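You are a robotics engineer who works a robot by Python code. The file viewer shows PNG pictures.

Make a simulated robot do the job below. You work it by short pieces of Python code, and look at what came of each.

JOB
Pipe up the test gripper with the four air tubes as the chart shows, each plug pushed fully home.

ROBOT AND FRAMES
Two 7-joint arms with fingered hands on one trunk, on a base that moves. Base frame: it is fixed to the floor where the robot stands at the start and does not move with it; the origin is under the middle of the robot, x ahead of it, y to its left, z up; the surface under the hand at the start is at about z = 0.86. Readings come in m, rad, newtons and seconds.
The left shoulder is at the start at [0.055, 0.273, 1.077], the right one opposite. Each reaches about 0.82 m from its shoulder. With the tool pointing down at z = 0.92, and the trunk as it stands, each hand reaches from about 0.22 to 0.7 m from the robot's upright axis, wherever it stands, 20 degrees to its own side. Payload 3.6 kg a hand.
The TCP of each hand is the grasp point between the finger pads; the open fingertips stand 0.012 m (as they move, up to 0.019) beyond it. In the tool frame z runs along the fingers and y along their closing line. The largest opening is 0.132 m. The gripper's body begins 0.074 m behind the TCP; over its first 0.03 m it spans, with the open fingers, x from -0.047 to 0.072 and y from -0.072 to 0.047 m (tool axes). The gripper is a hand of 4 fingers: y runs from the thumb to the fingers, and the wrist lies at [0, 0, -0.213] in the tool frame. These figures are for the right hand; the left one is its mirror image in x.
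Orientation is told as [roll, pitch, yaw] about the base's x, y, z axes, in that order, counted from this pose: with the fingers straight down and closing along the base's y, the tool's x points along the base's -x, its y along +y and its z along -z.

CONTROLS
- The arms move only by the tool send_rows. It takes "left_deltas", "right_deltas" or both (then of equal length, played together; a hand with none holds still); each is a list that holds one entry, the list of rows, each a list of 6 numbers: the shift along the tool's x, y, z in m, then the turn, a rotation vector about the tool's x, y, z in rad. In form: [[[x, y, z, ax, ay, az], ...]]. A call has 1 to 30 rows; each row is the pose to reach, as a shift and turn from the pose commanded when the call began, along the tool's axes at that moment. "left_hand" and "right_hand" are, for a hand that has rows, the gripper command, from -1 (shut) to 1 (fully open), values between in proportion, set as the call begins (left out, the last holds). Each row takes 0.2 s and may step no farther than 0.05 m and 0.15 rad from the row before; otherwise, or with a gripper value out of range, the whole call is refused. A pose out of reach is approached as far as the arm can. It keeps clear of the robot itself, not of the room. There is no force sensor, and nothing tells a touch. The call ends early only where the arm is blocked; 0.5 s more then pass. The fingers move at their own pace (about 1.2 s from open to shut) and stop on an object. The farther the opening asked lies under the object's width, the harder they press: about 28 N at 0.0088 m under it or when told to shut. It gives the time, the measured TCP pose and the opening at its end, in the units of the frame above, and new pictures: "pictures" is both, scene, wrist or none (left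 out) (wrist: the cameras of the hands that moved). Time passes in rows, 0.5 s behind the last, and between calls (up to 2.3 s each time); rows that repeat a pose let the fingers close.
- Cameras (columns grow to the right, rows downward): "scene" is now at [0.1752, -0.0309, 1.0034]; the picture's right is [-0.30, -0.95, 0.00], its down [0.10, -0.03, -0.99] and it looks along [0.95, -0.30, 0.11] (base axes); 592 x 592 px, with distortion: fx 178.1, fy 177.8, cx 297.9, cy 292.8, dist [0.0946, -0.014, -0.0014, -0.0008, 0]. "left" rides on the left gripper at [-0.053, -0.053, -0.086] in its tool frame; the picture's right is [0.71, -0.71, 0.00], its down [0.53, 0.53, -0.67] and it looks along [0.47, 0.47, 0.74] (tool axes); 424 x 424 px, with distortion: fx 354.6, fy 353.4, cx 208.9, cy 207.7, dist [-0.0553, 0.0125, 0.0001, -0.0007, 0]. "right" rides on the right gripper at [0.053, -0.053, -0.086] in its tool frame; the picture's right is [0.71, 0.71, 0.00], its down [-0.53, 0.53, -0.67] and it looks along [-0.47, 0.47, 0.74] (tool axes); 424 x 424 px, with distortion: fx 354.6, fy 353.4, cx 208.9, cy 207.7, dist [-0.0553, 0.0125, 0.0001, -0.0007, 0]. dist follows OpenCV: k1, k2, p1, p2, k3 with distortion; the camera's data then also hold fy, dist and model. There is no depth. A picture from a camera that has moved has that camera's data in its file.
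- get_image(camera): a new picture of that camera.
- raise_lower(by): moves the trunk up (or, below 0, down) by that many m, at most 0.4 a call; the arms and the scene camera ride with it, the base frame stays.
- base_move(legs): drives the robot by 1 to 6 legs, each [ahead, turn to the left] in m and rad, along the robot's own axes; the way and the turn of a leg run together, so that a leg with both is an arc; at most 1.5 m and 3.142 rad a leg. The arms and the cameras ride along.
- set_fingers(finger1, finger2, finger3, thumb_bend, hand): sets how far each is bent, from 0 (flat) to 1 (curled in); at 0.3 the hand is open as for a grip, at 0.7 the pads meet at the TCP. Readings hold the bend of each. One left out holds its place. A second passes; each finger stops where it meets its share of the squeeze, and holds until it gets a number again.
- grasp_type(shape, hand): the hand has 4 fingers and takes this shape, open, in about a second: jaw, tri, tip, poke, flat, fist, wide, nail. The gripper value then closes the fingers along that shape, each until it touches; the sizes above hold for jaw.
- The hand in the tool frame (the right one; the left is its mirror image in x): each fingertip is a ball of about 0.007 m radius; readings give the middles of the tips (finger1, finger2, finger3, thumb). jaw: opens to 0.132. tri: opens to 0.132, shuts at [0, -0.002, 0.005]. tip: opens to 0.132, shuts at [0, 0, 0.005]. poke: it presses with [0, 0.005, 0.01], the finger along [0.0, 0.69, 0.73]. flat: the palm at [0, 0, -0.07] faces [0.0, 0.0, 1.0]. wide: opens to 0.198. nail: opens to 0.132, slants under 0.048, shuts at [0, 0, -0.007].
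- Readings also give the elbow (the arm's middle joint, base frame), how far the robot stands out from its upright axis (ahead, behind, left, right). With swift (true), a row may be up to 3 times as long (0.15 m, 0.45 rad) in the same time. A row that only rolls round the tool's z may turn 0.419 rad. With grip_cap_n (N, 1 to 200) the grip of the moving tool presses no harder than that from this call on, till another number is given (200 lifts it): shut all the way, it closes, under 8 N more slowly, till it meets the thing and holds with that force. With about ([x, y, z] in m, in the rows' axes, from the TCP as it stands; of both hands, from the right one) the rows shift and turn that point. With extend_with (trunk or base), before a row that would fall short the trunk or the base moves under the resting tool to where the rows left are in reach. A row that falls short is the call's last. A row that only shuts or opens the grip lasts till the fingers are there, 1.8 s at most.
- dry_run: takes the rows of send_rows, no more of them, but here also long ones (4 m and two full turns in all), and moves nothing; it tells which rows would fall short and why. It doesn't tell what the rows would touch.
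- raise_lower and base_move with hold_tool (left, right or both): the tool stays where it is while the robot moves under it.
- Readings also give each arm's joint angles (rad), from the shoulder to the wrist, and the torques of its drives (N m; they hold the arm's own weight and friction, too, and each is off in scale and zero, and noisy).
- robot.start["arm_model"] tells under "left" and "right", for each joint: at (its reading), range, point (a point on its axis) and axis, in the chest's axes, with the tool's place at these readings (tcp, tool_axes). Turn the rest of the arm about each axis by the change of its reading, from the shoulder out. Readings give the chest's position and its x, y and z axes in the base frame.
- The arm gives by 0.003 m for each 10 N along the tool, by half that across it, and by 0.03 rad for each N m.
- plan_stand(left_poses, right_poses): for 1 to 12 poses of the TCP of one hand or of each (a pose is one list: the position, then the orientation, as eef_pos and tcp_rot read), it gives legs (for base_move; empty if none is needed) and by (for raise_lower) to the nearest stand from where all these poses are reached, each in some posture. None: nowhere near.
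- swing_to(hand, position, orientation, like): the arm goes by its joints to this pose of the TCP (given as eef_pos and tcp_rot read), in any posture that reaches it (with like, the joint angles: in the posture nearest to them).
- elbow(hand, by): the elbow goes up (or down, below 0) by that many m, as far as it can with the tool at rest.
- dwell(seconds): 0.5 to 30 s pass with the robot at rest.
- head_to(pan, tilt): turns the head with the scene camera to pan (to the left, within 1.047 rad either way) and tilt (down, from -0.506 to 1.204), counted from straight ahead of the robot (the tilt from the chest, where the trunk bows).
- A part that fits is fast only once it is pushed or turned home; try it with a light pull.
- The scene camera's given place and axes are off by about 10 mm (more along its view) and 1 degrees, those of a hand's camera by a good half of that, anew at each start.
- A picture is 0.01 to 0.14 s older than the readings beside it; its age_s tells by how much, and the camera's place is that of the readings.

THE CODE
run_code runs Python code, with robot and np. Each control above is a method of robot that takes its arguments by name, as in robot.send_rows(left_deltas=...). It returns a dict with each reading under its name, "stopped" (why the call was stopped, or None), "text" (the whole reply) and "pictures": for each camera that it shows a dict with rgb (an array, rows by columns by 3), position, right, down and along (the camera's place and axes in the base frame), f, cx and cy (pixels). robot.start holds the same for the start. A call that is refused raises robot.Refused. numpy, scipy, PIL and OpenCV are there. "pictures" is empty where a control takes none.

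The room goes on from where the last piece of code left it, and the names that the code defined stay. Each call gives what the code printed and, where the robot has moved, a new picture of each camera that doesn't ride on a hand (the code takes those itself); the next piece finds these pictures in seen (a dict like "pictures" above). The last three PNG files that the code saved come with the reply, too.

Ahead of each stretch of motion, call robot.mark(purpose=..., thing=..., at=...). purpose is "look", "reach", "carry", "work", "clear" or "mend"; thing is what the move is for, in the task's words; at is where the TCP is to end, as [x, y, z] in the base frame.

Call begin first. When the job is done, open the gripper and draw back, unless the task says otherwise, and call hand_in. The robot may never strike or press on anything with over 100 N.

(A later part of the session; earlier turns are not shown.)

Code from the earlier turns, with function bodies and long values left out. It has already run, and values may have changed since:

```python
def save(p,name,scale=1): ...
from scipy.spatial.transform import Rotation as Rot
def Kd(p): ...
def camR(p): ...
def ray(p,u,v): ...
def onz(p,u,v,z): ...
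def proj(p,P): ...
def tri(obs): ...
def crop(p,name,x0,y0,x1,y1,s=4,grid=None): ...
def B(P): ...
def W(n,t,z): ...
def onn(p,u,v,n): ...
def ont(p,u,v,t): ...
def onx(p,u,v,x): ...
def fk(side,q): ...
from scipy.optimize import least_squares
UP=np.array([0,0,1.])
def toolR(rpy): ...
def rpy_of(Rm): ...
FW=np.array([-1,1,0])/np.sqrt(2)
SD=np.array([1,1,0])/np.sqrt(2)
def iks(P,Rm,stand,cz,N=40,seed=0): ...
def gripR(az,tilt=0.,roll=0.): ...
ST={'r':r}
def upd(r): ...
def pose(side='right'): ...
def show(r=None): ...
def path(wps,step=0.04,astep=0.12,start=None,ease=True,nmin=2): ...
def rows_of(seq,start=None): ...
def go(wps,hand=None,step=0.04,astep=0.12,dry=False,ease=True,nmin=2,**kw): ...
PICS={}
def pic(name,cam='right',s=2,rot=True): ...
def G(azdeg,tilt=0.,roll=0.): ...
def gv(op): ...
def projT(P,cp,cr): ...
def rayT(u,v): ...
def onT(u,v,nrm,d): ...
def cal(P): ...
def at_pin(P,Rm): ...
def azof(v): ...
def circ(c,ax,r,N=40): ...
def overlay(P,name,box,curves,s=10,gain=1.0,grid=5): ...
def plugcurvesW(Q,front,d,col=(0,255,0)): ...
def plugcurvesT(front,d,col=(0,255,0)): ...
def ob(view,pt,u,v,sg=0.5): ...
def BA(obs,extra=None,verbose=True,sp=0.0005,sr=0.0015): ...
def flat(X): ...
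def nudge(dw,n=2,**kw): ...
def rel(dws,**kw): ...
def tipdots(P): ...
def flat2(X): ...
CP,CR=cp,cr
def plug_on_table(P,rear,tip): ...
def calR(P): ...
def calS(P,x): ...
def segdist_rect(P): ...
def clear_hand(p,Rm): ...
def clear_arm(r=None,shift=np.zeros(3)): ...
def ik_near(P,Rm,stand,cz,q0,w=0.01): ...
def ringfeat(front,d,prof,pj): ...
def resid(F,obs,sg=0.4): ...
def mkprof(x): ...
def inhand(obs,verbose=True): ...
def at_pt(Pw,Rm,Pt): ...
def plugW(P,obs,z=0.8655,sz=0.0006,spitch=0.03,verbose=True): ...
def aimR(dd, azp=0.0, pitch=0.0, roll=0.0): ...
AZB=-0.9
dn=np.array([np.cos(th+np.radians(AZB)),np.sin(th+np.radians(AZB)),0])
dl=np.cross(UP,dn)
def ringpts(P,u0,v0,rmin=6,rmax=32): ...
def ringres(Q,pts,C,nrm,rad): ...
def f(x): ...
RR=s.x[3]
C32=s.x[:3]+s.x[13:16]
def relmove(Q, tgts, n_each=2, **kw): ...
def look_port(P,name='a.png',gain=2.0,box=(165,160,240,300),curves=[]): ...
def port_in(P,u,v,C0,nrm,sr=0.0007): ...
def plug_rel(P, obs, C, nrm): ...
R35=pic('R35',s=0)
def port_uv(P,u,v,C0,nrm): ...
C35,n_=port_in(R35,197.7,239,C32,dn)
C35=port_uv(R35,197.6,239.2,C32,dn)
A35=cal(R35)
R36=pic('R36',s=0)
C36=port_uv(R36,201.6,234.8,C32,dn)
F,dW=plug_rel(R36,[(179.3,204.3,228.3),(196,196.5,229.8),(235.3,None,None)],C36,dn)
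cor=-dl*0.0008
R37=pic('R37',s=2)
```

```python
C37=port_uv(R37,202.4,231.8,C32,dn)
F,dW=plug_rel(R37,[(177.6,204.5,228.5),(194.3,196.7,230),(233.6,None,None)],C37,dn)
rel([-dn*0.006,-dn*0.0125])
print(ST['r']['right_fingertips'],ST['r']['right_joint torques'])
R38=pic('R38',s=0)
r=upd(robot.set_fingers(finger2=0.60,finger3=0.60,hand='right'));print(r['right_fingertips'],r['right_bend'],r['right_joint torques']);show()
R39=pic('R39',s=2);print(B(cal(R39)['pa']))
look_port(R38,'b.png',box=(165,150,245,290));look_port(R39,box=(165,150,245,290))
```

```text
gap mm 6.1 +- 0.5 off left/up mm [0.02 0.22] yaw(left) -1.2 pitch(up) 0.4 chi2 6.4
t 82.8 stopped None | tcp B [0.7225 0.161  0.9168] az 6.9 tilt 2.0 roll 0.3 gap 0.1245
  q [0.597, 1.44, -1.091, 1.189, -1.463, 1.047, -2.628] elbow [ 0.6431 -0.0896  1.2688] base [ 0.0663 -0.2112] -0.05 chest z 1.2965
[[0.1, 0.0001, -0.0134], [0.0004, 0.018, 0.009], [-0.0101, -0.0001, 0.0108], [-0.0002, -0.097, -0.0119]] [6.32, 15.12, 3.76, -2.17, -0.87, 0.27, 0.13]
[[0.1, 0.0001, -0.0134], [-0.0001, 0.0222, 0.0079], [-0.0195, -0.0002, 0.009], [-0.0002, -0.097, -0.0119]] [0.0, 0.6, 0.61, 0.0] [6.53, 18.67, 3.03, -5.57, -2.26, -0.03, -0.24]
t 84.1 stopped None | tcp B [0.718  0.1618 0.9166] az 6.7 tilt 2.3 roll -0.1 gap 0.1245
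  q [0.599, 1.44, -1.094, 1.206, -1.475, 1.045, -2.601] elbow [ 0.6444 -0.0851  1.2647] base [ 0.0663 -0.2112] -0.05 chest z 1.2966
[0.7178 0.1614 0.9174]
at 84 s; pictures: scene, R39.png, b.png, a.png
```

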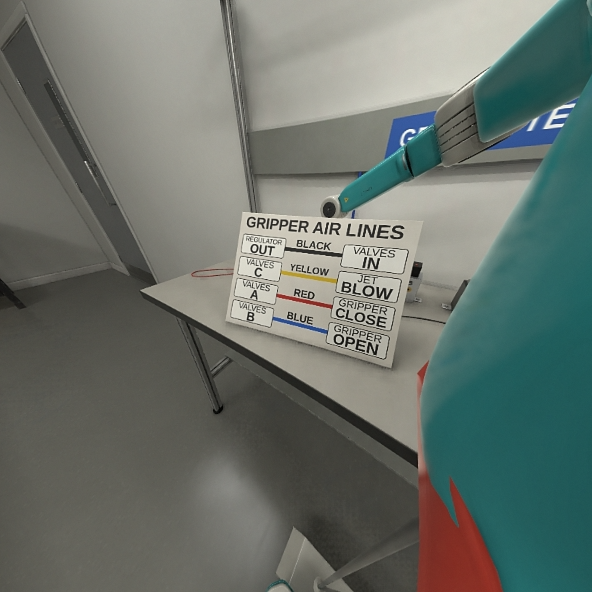

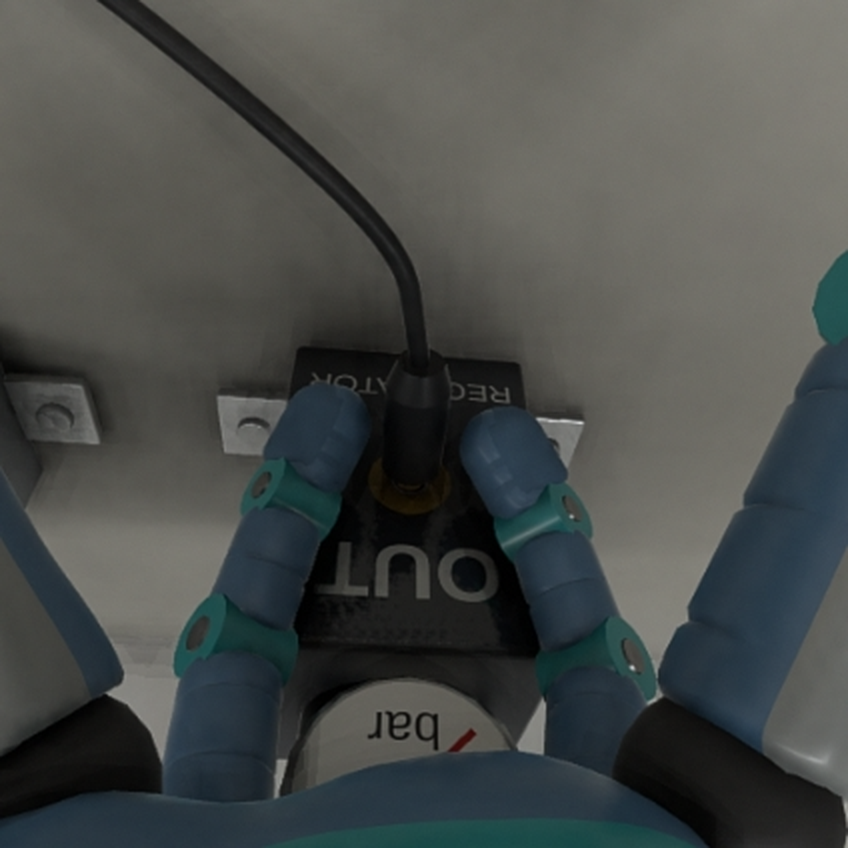

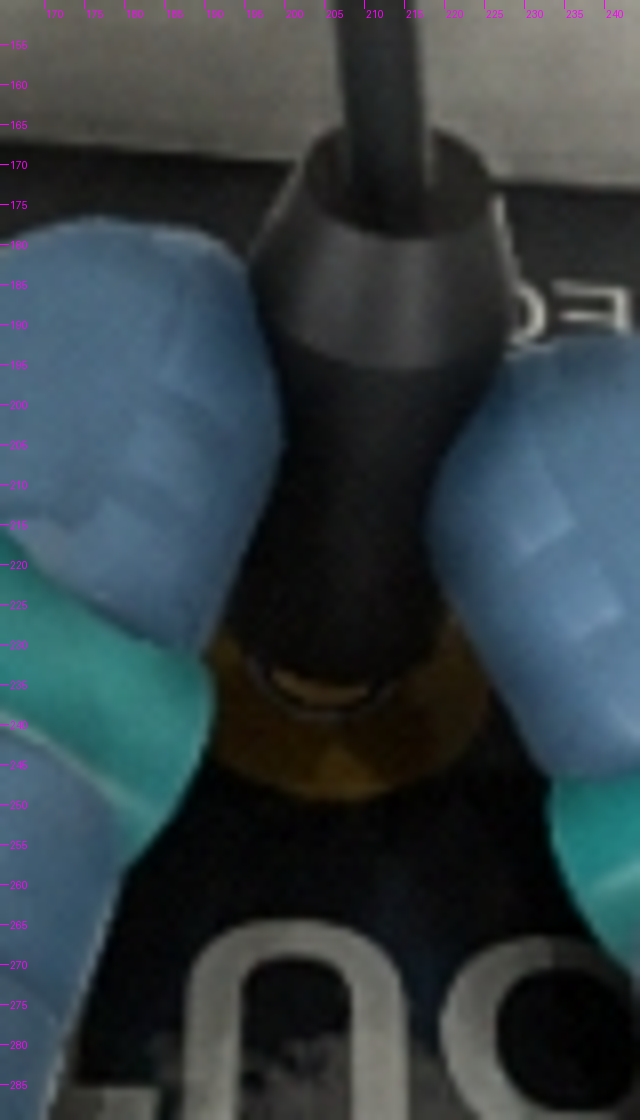

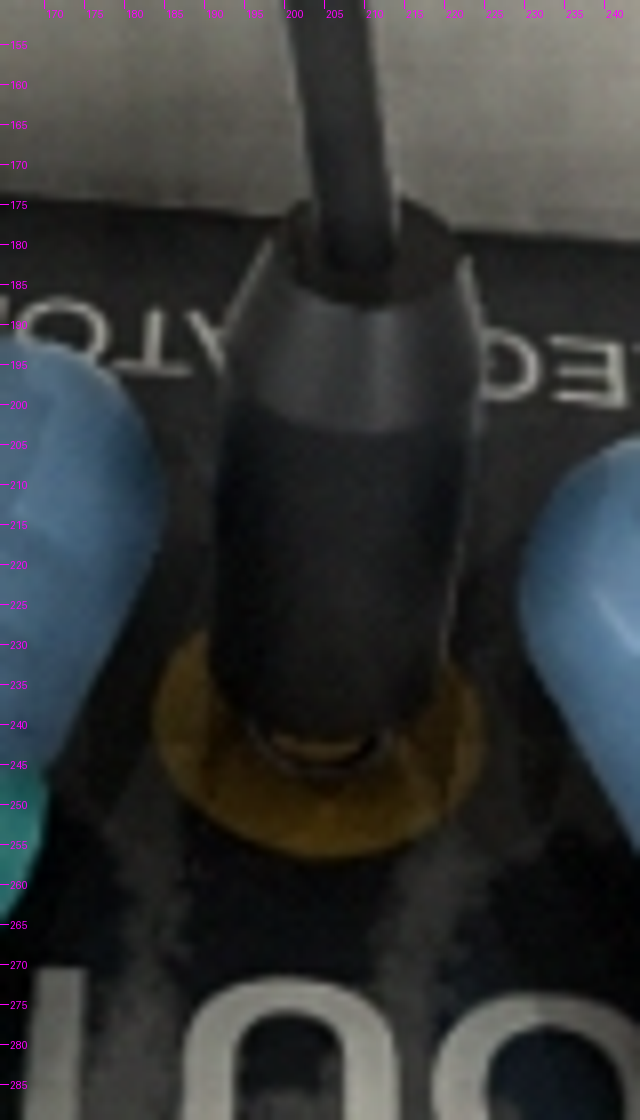

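```python
A39=cal(R39);C39=port_uv(R39,204.4,239.8,C32,dn)
F,dW=plug_rel(R39,[(188,198.3,221.5),(203.5,192,224.3),(242.5,190.7,219.6)],C39,dn)
PB=FW*0.0094+np.array([0,0,0.0055])
Rp=G(AZB,5)
rear=F-0.0271*dW
# the command stands about 7.5 mm ahead of the pressed-back hand
st=(A39['pa']+0.0070*dn,A39['Ra'])
tg=at_pt(rear-0.0095*dn+[0,0,0.0005],Rp,PB)
seq=[(st[0]-0.012*dn,st[1])]+path([tg],start=(st[0]-0.012*dn,st[1]),ease=False,nmin=2)
r=upd(robot.send_rows(right_deltas=[rows_of(seq,st)]));show();print('wanted',B(tg[0]),r['right_joint torques'],r['right_fingertips'])
R40=pic('R40',s=0);print(B(cal(R40)['pa']))
look_port(R40,box=(150,150,255,300),curves=[(projT(PB,CP,CR)[0],(255,0,0))])
```

```text
gap mm 5.2 +- 0.5 off left/up mm [-0.01  0.21] yaw(left) 3.5 pitch(up) 3.1 chi2 8.5
t 85.2 stopped None | tcp B [0.7025 0.1626 0.9052] az -0.7 tilt 4.9 roll -0.1 gap 0.1245
  q [0.639, 1.433, -1.171, 1.279, -1.557, 1.014, -2.344] elbow [ 0.6428 -0.0804  1.2687] base [ 0.0663 -0.2112] -0.05 chest z 1.2962
wanted [0.7045 0.1652 0.9064] [8.65, 12.66, 4.63, -0.98, 0.06, -0.03, -0.07] [[0.1, 0.0001, -0.0134], [0.0001, 0.0217, 0.0061], [-0.0245, -0.0005, 0.0092], [-0.0002, -0.097, -0.0119]]
[0.7027 0.163  0.9054]
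at 85 s; pictures: scene, a.png
```

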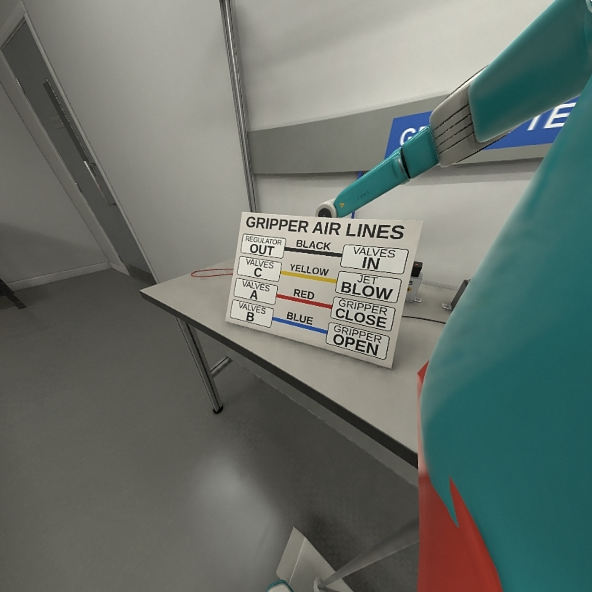

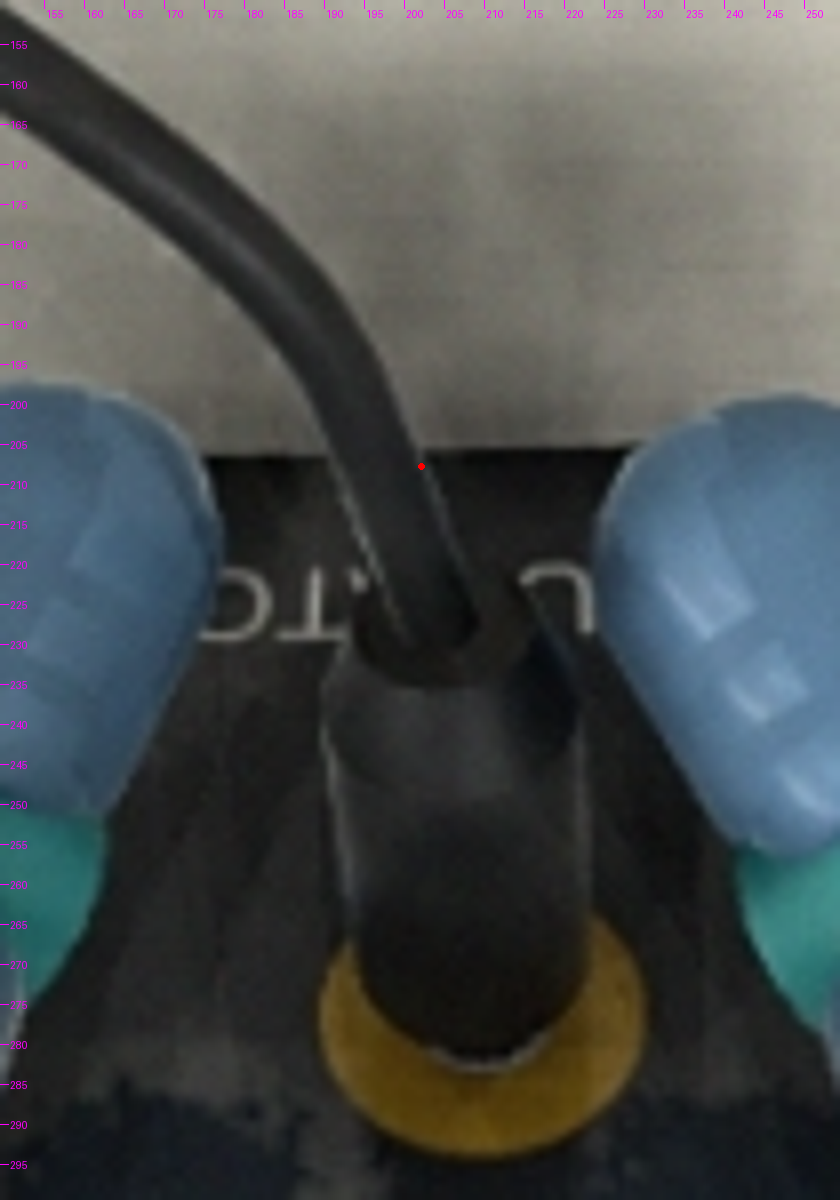

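```python
A40=cal(R40);C40=port_uv(R40,209.7,276.8,C32,dn)
F,dW=plug_rel(R40,[(235.6,193.7,215.8),(249.3,190,221.8),(281,194.5,222.8)],C40,dn)
pb=A40['pa']+A40['Ra']@PB;e=C40-pb;print('port - tips',e@dn,e@dl,e[2]);er=F-0.0271*dW-pb;print('rear - tips',er@dn,er@dl,er[2])
r=upd(robot.set_fingers(finger2=0.665,finger3=0.665,hand='right'));print(r['right_fingertips'],r['right_bend'])
cor=dl*(e@dl)+UP*e[2]
rel([dn*0.004+cor*0.3,dn*0.008+cor*0.8,dn*0.012+cor,dn*0.016+cor])
print(ST['r']['right_fingertips'],ST['r']['right_joint torques'])
R41=pic('R41',s=0);print(B(cal(R41)['pa']))
look_port(R41,box=(150,150,255,300),curves=tipdots(R41))
```

```text
gap mm 6.1 +- 0.6 off left/up mm [-0.11  0.13] yaw(left) 3.3 pitch(up) 2.5 chi2 3.1
port - tips 0.04344704079374278 0.0029010720460252823 0.0018282281688491997
rear - tips 0.010309243603483889 0.0009052372801707514 0.0005284563899677908
[[0.1, 0.0001, -0.0134], [0.0002, 0.0127, 0.0063], [-0.0138, -0.0005, 0.0051], [-0.0002, -0.097, -0.0119]] [0.0, 0.66, 0.66, 0.0]
t 87.4 stopped None | tcp B [0.7156 0.1655 0.9075] az -0.6 tilt 4.6 roll -0.2 gap 0.1245
  q [0.641, 1.417, -1.161, 1.208, -1.522, 1.025, -2.417] elbow [ 0.6408 -0.0795  1.264 ] base [ 0.0663 -0.2112] -0.05 chest z 1.2968
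[[0.1, 0.0001, -0.0134], [-0.0001, 0.0153, 0.0052], [-0.0127, -0.0002, 0.0048], [-0.0002, -0.097, -0.0119]] [8.81, 16.95, 4.95, -3.58, -1.24, -0.41, -0.11]
[0.7151 0.1656 0.9064]
at 87 s; pictures: scene, a.png
```

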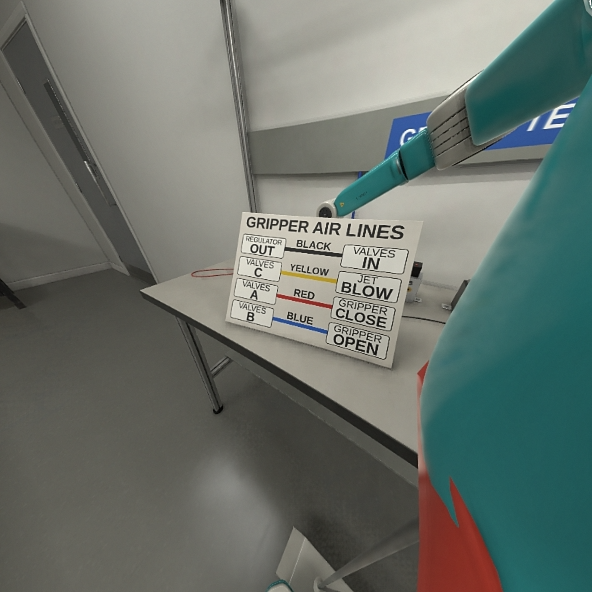

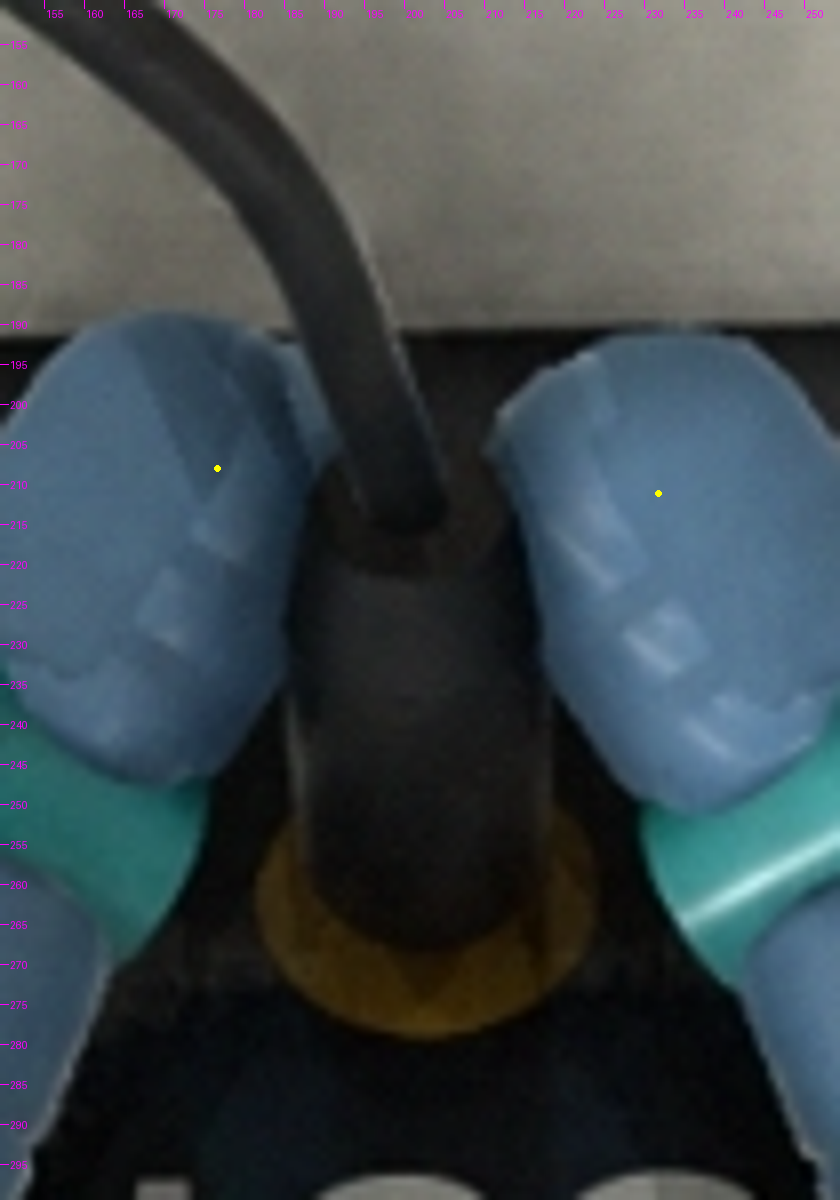

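```python
C41=port_uv(R41,202.4,261.3,C32,dn)
F,dW=plug_rel(R41,[(221.8,188.2,211.8),(236.3,185.3,217.8),(268,187.8,216.3)],C41,dn)
rel([dn*0.004,dn*0.008,dn*0.012])
print(ST['r']['right_fingertips'],ST['r']['right_joint torques'])
R42=pic('R42',s=0);print(B(cal(R42)['pa']))
look_port(R42,box=(150,150,255,300),curves=tipdots(R42))
```

```text
gap mm 4.0 +- 0.6 off left/up mm [ 0.01 -0.19] yaw(left) 0.8 pitch(up) -1.4 chi2 12.4
t 88.5 stopped None | tcp B [0.7214 0.1647 0.9065] az -0.1 tilt 5.5 roll 0.2 gap 0.1245
  q [0.641, 1.412, -1.162, 1.189, -1.531, 1.016, -2.433] elbow [ 0.6398 -0.0764  1.2625] base [ 0.0663 -0.2112] -0.05 chest z 1.2965
[[0.1, 0.0001, -0.0134], [0.0002, 0.0134, 0.006], [-0.0147, -0.0005, 0.006], [-0.0002, -0.097, -0.0119]] [8.2, 24.27, 3.92, -9.0, -3.45, -0.86, 0.07]
[0.7208 0.1658 0.9068]
at 88 s; pictures: scene, a.png
```

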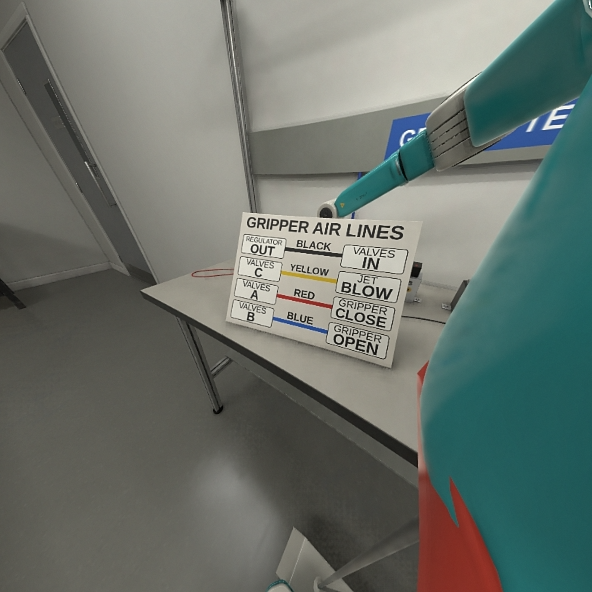

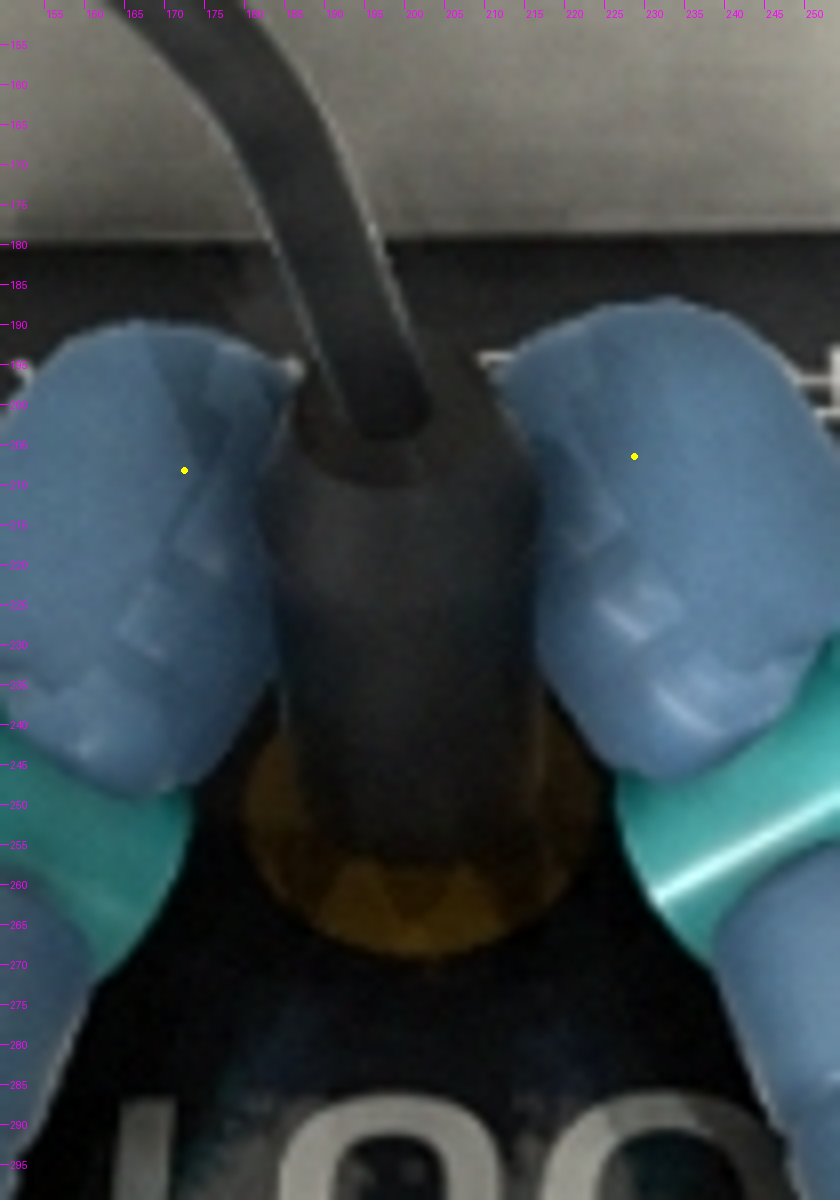

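```python
ZPIN=(0.006,0.02)
for nm,o in [('R42',[(210.3,186.3,210.8),(225.8,181.8,217),(257.3,186,216.3),(None,None,None)]),('R41',[(221.8,188.2,211.8),(236.3,185.3,217.8),(268,187.8,216.3),(None,None,None)]),('R40',[(235.6,193.7,215.8),(249.3,190,221.8),(281,194.5,222.8),(None,None,None)]),('R39',[(188,198.3,221.5),(203.5,192,224.3),(242.5,190.7,219.6),(None,None,None)])]:
    f_,d_=inhand(o);Q=cal(PICS[nm]);print('   ',nm,'front',B(Q['pa']+Q['Ra']@f_),'rear',B(Q['pa']+Q['Ra']@(f_-0.027*d_)))
for nm,u,v in [('R28',204.8,328.3),('R29',206,328.5),('R32',199.3,278.3),('R40',209.7,276.8),('R42',202.2,251)]:
    Q=cal(PICS[nm]);pts=ringpts(PICS[nm],u,v,rmin=9)
    for rr_ in (0.009,0.0092):
        s=least_squares(lambda x:ringres(Q,pts,x,dn,rr_)/0.00015,C32,x_scale=0.001,loss='cauchy');print(nm,len(pts),rr_,B(s.x))
look_port(R42,box=(160,170,245,285),gain=3.5)
save(R42,'b.png',2)
```

```text
yaw 0.9 level at tilt 9.4 front fw/side/z [ 0.0291 -0.0007  0.0057] axis z at pinch 0.0025 sd [0.0054 0.0117 0.001  0.0001 0.0008] chi2 3.0
    R42 front [0.7503 0.1651 0.9038] rear [0.7234 0.1647 0.9057]
yaw 0.5 level at tilt 5.5 front fw/side/z [ 0.0386 -0.0004  0.0077] axis z at pinch 0.0049 sd [0.0056 0.013  0.0012 0.0001 0.0009] chi2 9.7
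    R41 front [0.7542 0.1647 0.9018] rear [0.7272 0.1648 0.9023]
yaw 3.0 level at tilt 2.8 front fw/side/z [0.0454 0.0023 0.006 ] axis z at pinch 0.0042 sd [0.0058 0.0136 0.0013 0.0001 0.0009] chi2 1.5
    R40 front [0.7485 0.1648 0.9033] rear [0.7215 0.1637 0.9023]
yaw -4.0 level at tilt 0.4 front fw/side/z [0.0305 0.0009 0.0139] axis z at pinch 0.0138 sd [0.0056 0.0165 0.0011 0.0001 0.0009] chi2 3.3
    R39 front [0.7485 0.1658 0.9047] rear [0.7216 0.1646 0.9038]
R28 72 0.009 [0.7533 0.1655 0.9034]
R28 72 0.0092 [0.7567 0.1663 0.9023]
R29 72 0.009 [0.7533 0.1658 0.9033]
R29 72 0.0092 [0.7567 0.1667 0.9022]
R32 72 0.009 [0.7526 0.1649 0.9047]
R32 72 0.0092 [0.7556 0.1651 0.9029]
R40 46 0.009 [0.7517 0.1652 0.9047]
R40 46 0.0092 [0.7547 0.1652 0.9029]
R42 17 0.009 [0.7833 0.1645 0.8857]
R42 17 0.0092 [0.7865 0.1645 0.8834]
at 88 s; pictures: a.png, b.png
```

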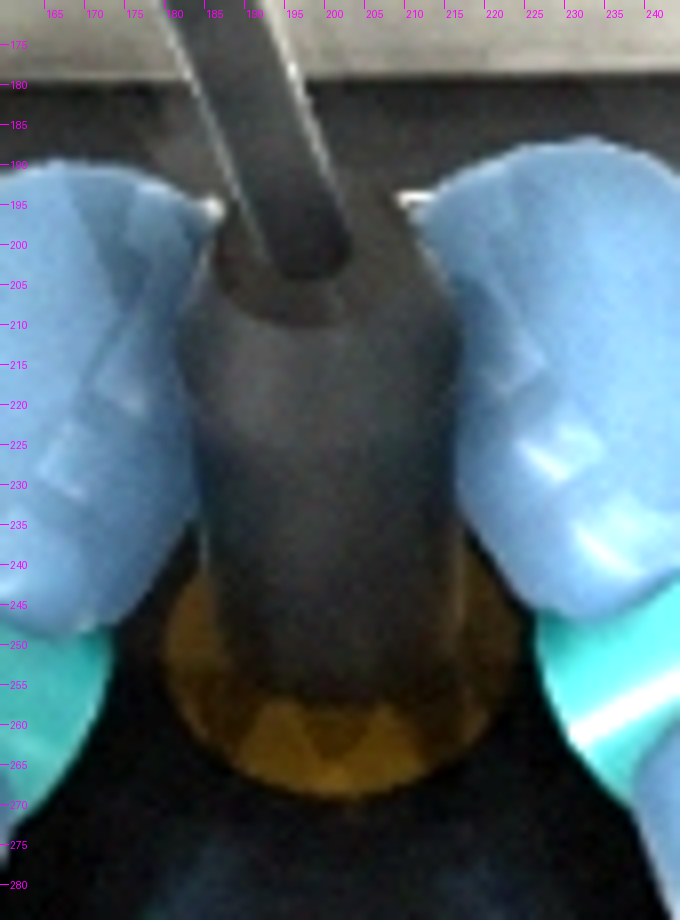

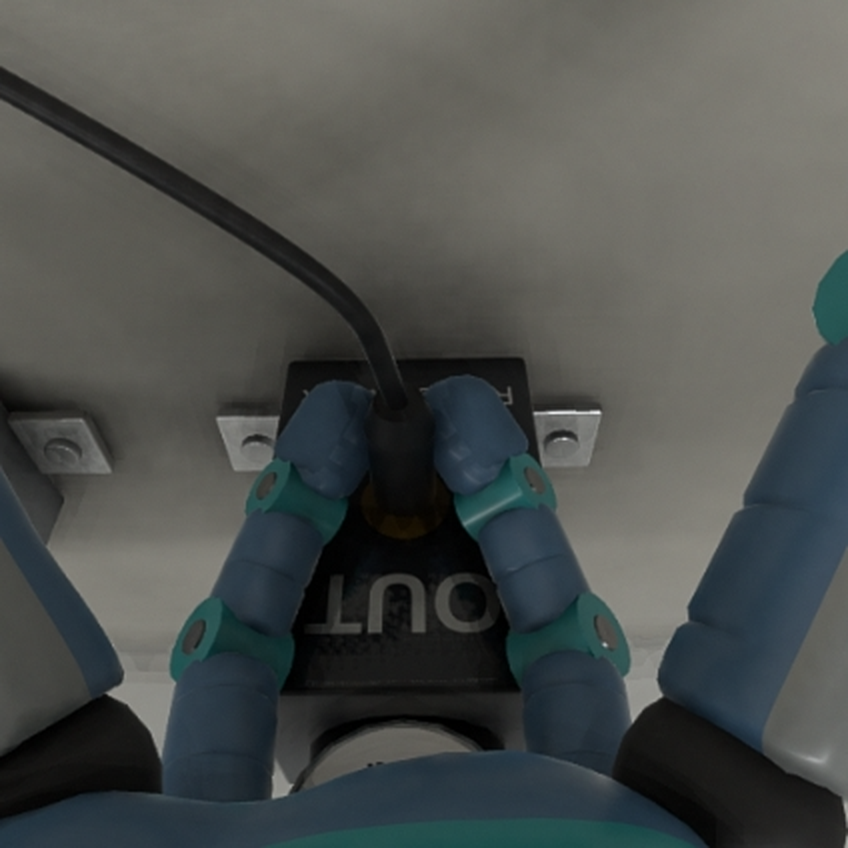

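```python
OUT=W(0.7542,0.1654,0.9035);RR=0.0091
A42=cal(R42)
st=(A42['pa']+0.0095*dn,A42['Ra'])
Rp=G(AZB,9);PB=FW*0.0082+np.array([0,0,0.0055])
tg=at_pt(OUT-(0.0271+0.006+0.009)*dn+[0,0,0.0008],Rp,PB)
s1=(A42['pa']-0.001*dn+[0,0,0.001],st[1])
seq=[s1]+path([tg],start=s1,ease=False,nmin=3)
r=upd(robot.send_rows(right_deltas=[rows_of(seq,st)]));show();print('wanted',B(tg[0]),r['right_joint torques'],r['right_fingertips'])
R43=pic('R43',s=0);print(B(cal(R43)['pa']))
look_port(R43,box=(150,170,255,310),curves=[(projT(PB,CP,CR)[0],(255,0,0))],gain=3)
```

```text
t 89.9 stopped None | tcp B [0.7065 0.1648 0.909 ] az -1.4 tilt 8.6 roll -0.1 gap 0.1245
  q [0.661, 1.436, -1.187, 1.316, -1.644, 1.025, -2.25] elbow [ 0.6425 -0.0787  1.2694] base [ 0.0663 -0.2112] -0.05 chest z 1.2972
wanted [0.7031 0.1662 0.9084] [8.8, 11.57, 4.88, -0.21, 0.08, -0.05, -0.02] [[0.1, 0.0001, -0.0134], [0.0003, 0.0099, 0.0053], [-0.0127, -0.0006, 0.0048], [-0.0002, -0.097, -0.0119]]
[0.7051 0.1658 0.9094]
at 90 s; pictures: scene, a.png
```

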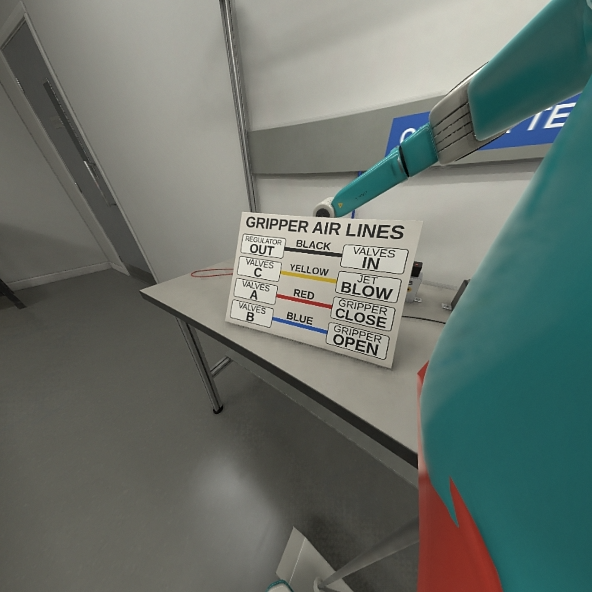

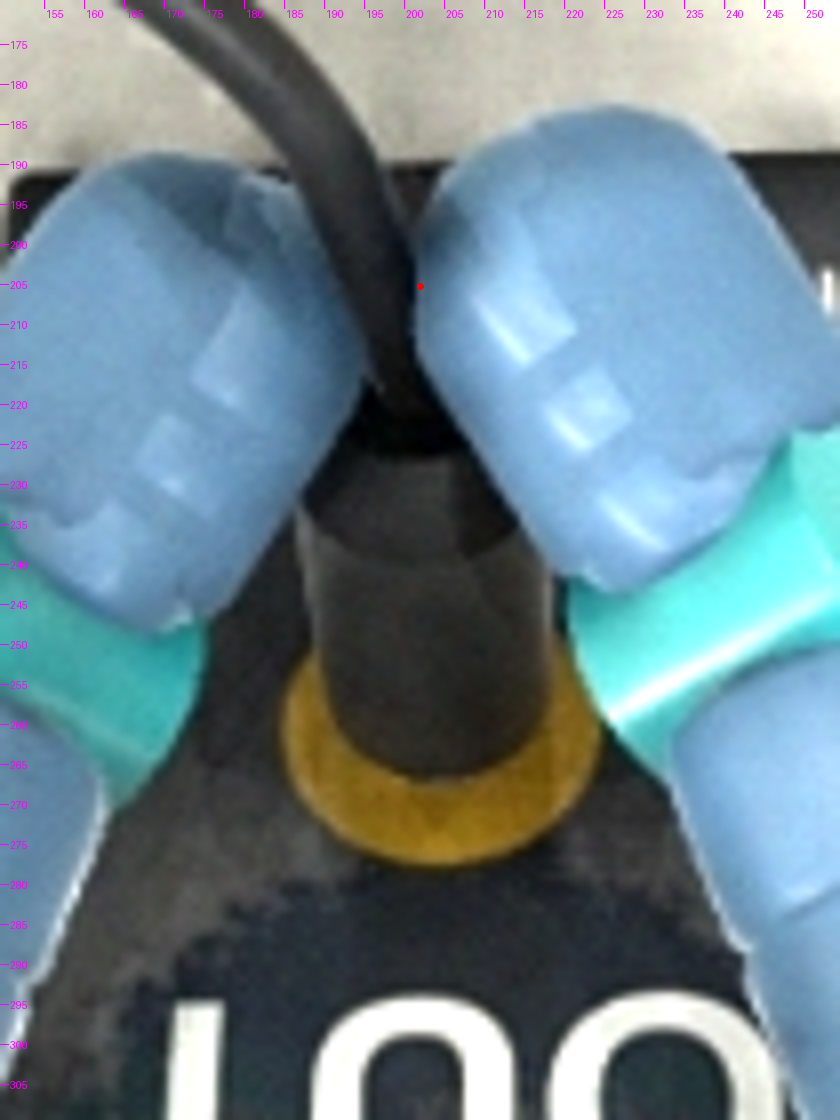

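```python
cor=dl*0.0020-UP*0.0012
rel([dn*0.002+cor*0.7,dn*0.006+cor,dn*0.011+cor,dn*0.016+cor])
print(ST['r']['right_fingertips'],ST['r']['right_joint torques'])
R44=pic('R44',s=0);print(B(cal(R44)['pa']))
look_port(R44,box=(150,170,255,310),curves=tipdots(R44),gain=3)
```

```text
t 91.5 stopped None | tcp B [0.72   0.1682 0.9073] az -1.4 tilt 8.5 roll -0.1 gap 0.1245
  q [0.658, 1.417, -1.18, 1.237, -1.613, 1.025, -2.323] elbow [ 0.6421 -0.0773  1.2665] base [ 0.0663 -0.2112] -0.05 chest z 1.2972
[[0.1, 0.0001, -0.0134], [0.0005, 0.0159, 0.0059], [-0.0183, 0.0008, 0.0072], [-0.0002, -0.097, -0.0119]] [8.54, 14.09, 4.72, -0.93, -0.33, -0.13, 0.0]
[0.7207 0.1675 0.9071]
at 91 s; pictures: scene, a.png
```

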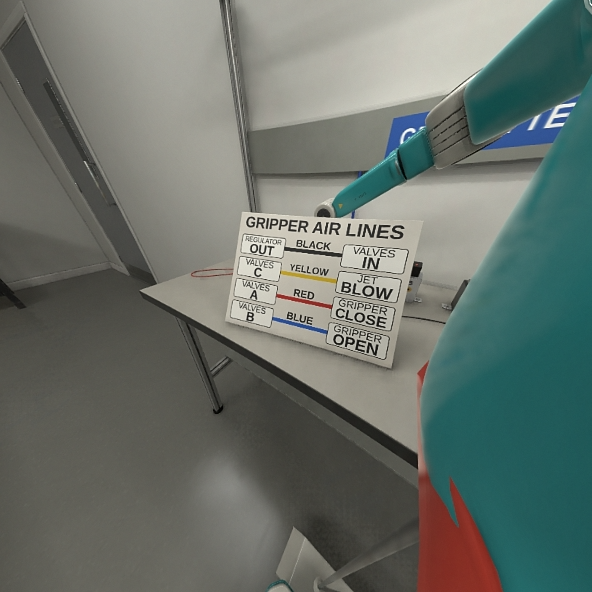

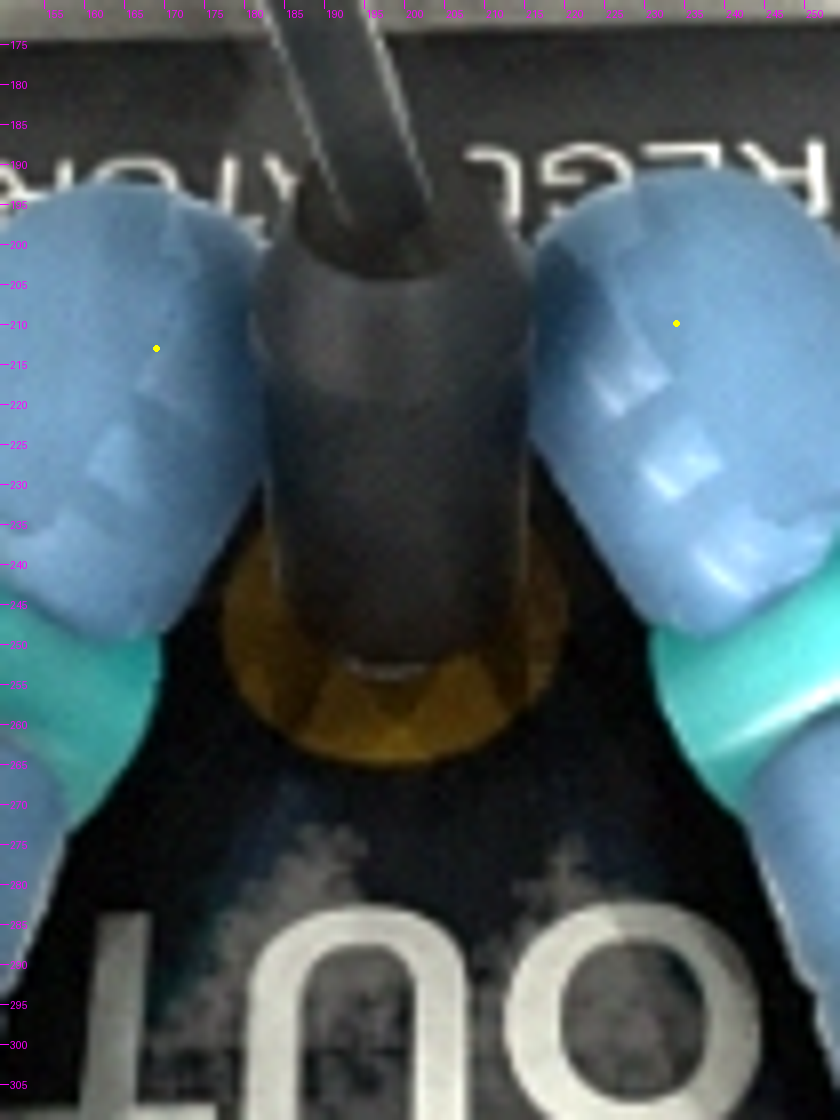

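```python
def about(Pw_shift,Rnew,Pt,n=2,**kw):
    # shift the tool point Pt by Pw_shift while turning the hand to Rnew (taken from the measured pose)
    p,Rm=pose();c=p+Rm@Pt
    seq=[]
    for i in range(1,n+1):
        Ri=Rot.from_rotvec(Rot.from_matrix(Rnew@Rm.T).as_rotvec()*i/n).as_matrix()@Rm
        seq.append((c+np.array(Pw_shift)*i/n-Ri@Pt,Ri))
    return seq
seq=about(-dl*0.0012-dn*0.003+UP*0.001,G(AZB,13),FW*0.011+[0,0,0.006])
r=upd(robot.send_rows(right_deltas=[rows_of(seq)]));show();print(clear_hand(*pose()))
r=upd(robot.set_fingers(finger2=0.72,finger3=0.72,hand='right'));print(r['right_fingertips'],r['right_bend'],r['right_joint torques']);show()
R45=pic('R45',s=0);print(B(cal(R45)['pa']))
look_port(R45,box=(150,150,255,290),curves=tipdots(R45),gain=3)
```

```text
t 92.4 stopped None | tcp B [0.7203 0.1665 0.9073] az -1.2 tilt 13.0 roll 0.2 gap 0.1245
  q [0.667, 1.431, -1.21, 1.318, -1.738, 1.014, -2.194] elbow [ 0.6419 -0.0793  1.2683] base [ 0.0663 -0.2112] -0.05 chest z 1.2974
{'wrist': 0.055, 'neck': 0.095, 'palm': 0.125, 'cam': 0.094, 'f1': 0.19, 'th': 0.162}
[[0.1, 0.0001, -0.0134], [-0.0007, 0.0127, 0.0076], [-0.0153, 0.0002, 0.008], [-0.0002, -0.097, -0.0119]] [0.0, 0.65, 0.63, 0.0] [9.57, 11.05, 5.11, 0.3, 0.35, -0.16, 0.0]
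t 93.3 stopped None | tcp B [0.7194 0.1666 0.9088] az -1.1 tilt 13.1 roll 0.2 gap 0.1245
  q [0.67, 1.431, -1.21, 1.319, -1.74, 1.018, -2.192] elbow [ 0.6419 -0.0793  1.2683] base [ 0.0663 -0.2112] -0.05 chest z 1.2974
[0.7194 0.1662 0.9084]
at 93 s; pictures: scene, a.png
```

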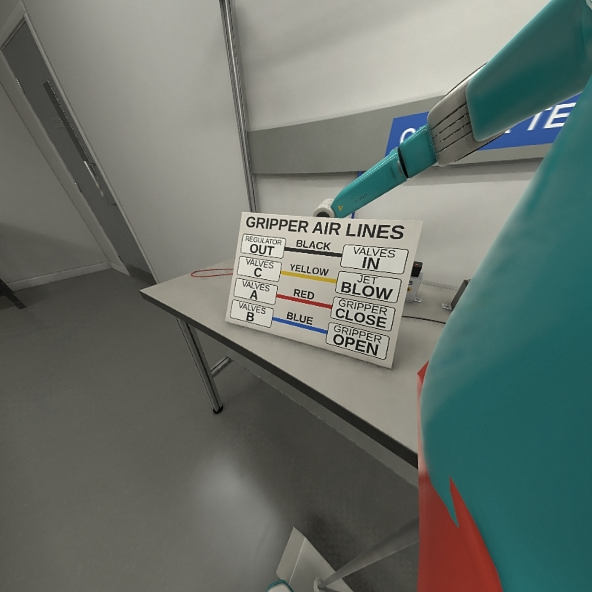

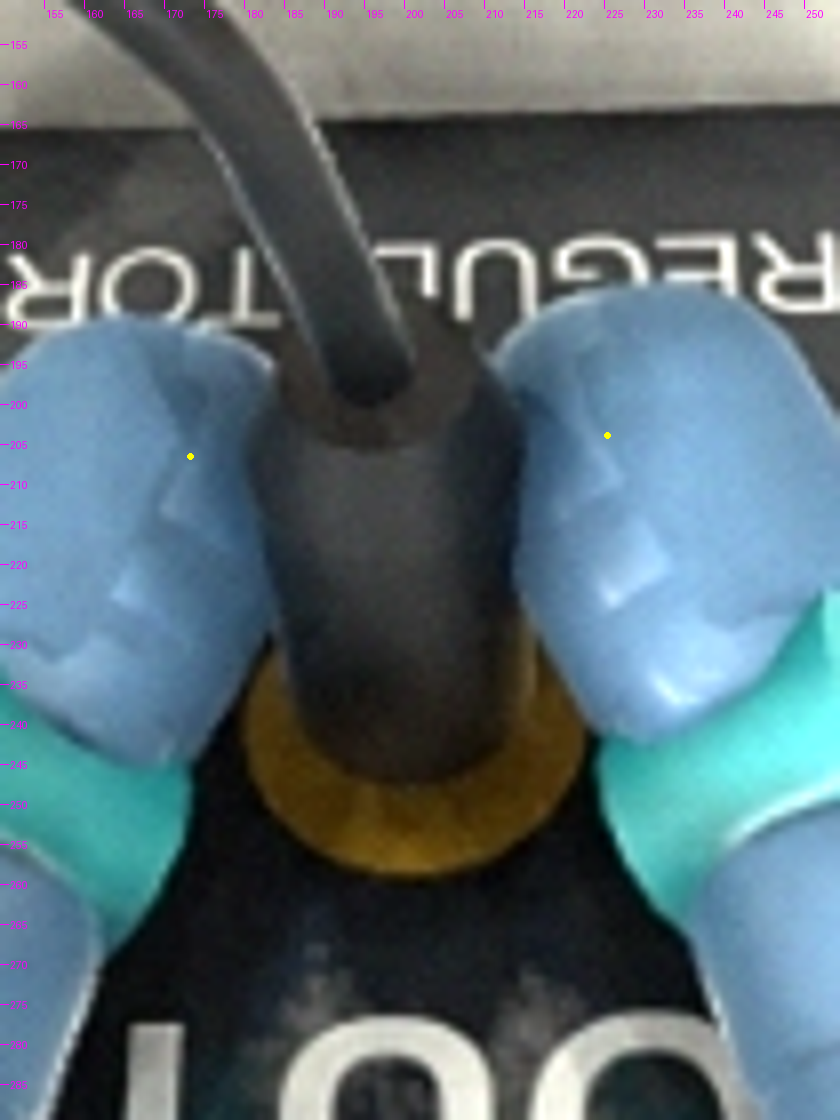

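```python
C45=port_uv(R45,201.2,240.3,OUT,dn)
F,dW=plug_rel(R45,[(206,183.7,209),(None,180.3,215),(247.5,185.3,214.3)],C45,dn)
cor=0.022*(dl*(dW@dl)+UP*dW[2]);print(cor@dl,cor[2])
rel([dn*0.003+cor*0.7,dn*0.007+cor,dn*0.012+cor,dn*0.016+cor])
print(ST['r']['right_fingertips'],ST['r']['right_joint torques'])
R46=pic('R46',s=0);print(B(cal(R46)['pa']))
look_port(R46,box=(150,150,255,290),curves=tipdots(R46),gain=3)
```

```text
gap mm 5.6 +- 0.7 off left/up mm [-0.27  0.06] yaw(left) 1.1 pitch(up) -1.8 chi2 7.5
0.00043312354738964603 -0.0006876722221689747
t 94.6 stopped None | tcp B [0.727  0.1669 0.9061] az -1.2 tilt 12.5 roll 0.2 gap 0.1245
  q [0.663, 1.417, -1.204, 1.264, -1.709, 1.007, -2.25] elbow [ 0.6411 -0.075   1.2669] base [ 0.0663 -0.2112] -0.05 chest z 1.2973
[[0.1, 0.0001, -0.0134], [-0.0006, 0.0099, 0.0071], [-0.0147, 0.0008, 0.0081], [-0.0002, -0.097, -0.0119]] [9.52, 17.98, 4.33, -5.22, -2.12, -0.17, -0.03]
[0.727  0.1677 0.9053]
at 95 s; pictures: scene, a.png
```

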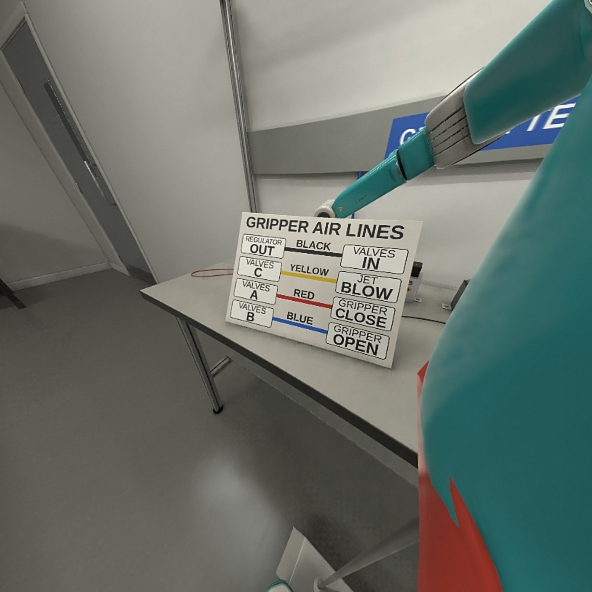

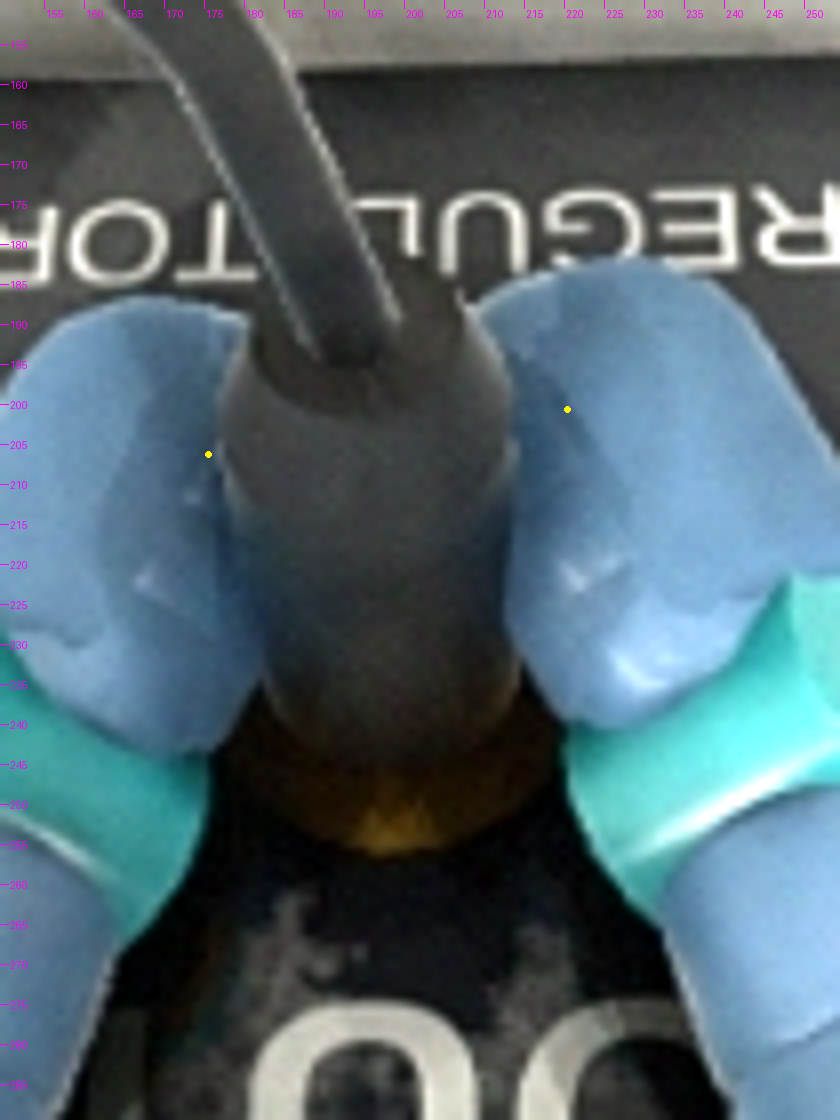

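```python
rel([-dn*0.005+UP*0.001,-dn*0.010+UP*0.002,-dn*0.016+UP*0.002])
print(ST['r']['right_fingertips'],ST['r']['right_joint torques'])
R47=pic('R47',s=0);print(B(cal(R47)['pa']))
look_port(R47,box=(150,150,255,290),curves=tipdots(R47),gain=3)
```

```text
t 95.7 stopped None | tcp B [0.7208 0.1662 0.9076] az -1.3 tilt 13.0 roll 0.2 gap 0.1245
  q [0.668, 1.431, -1.208, 1.316, -1.738, 1.018, -2.197] elbow [ 0.6402 -0.078   1.2685] base [ 0.0663 -0.2112] -0.05 chest z 1.2961
[[0.1, 0.0001, -0.0134], [0.0001, 0.0126, 0.0088], [-0.0154, -0.0005, 0.0092], [-0.0002, -0.097, -0.0119]] [10.65, 11.94, 5.73, 0.98, 0.38, -0.06, 0.02]
[0.7211 0.166  0.9071]
at 96 s; pictures: scene, a.png
```

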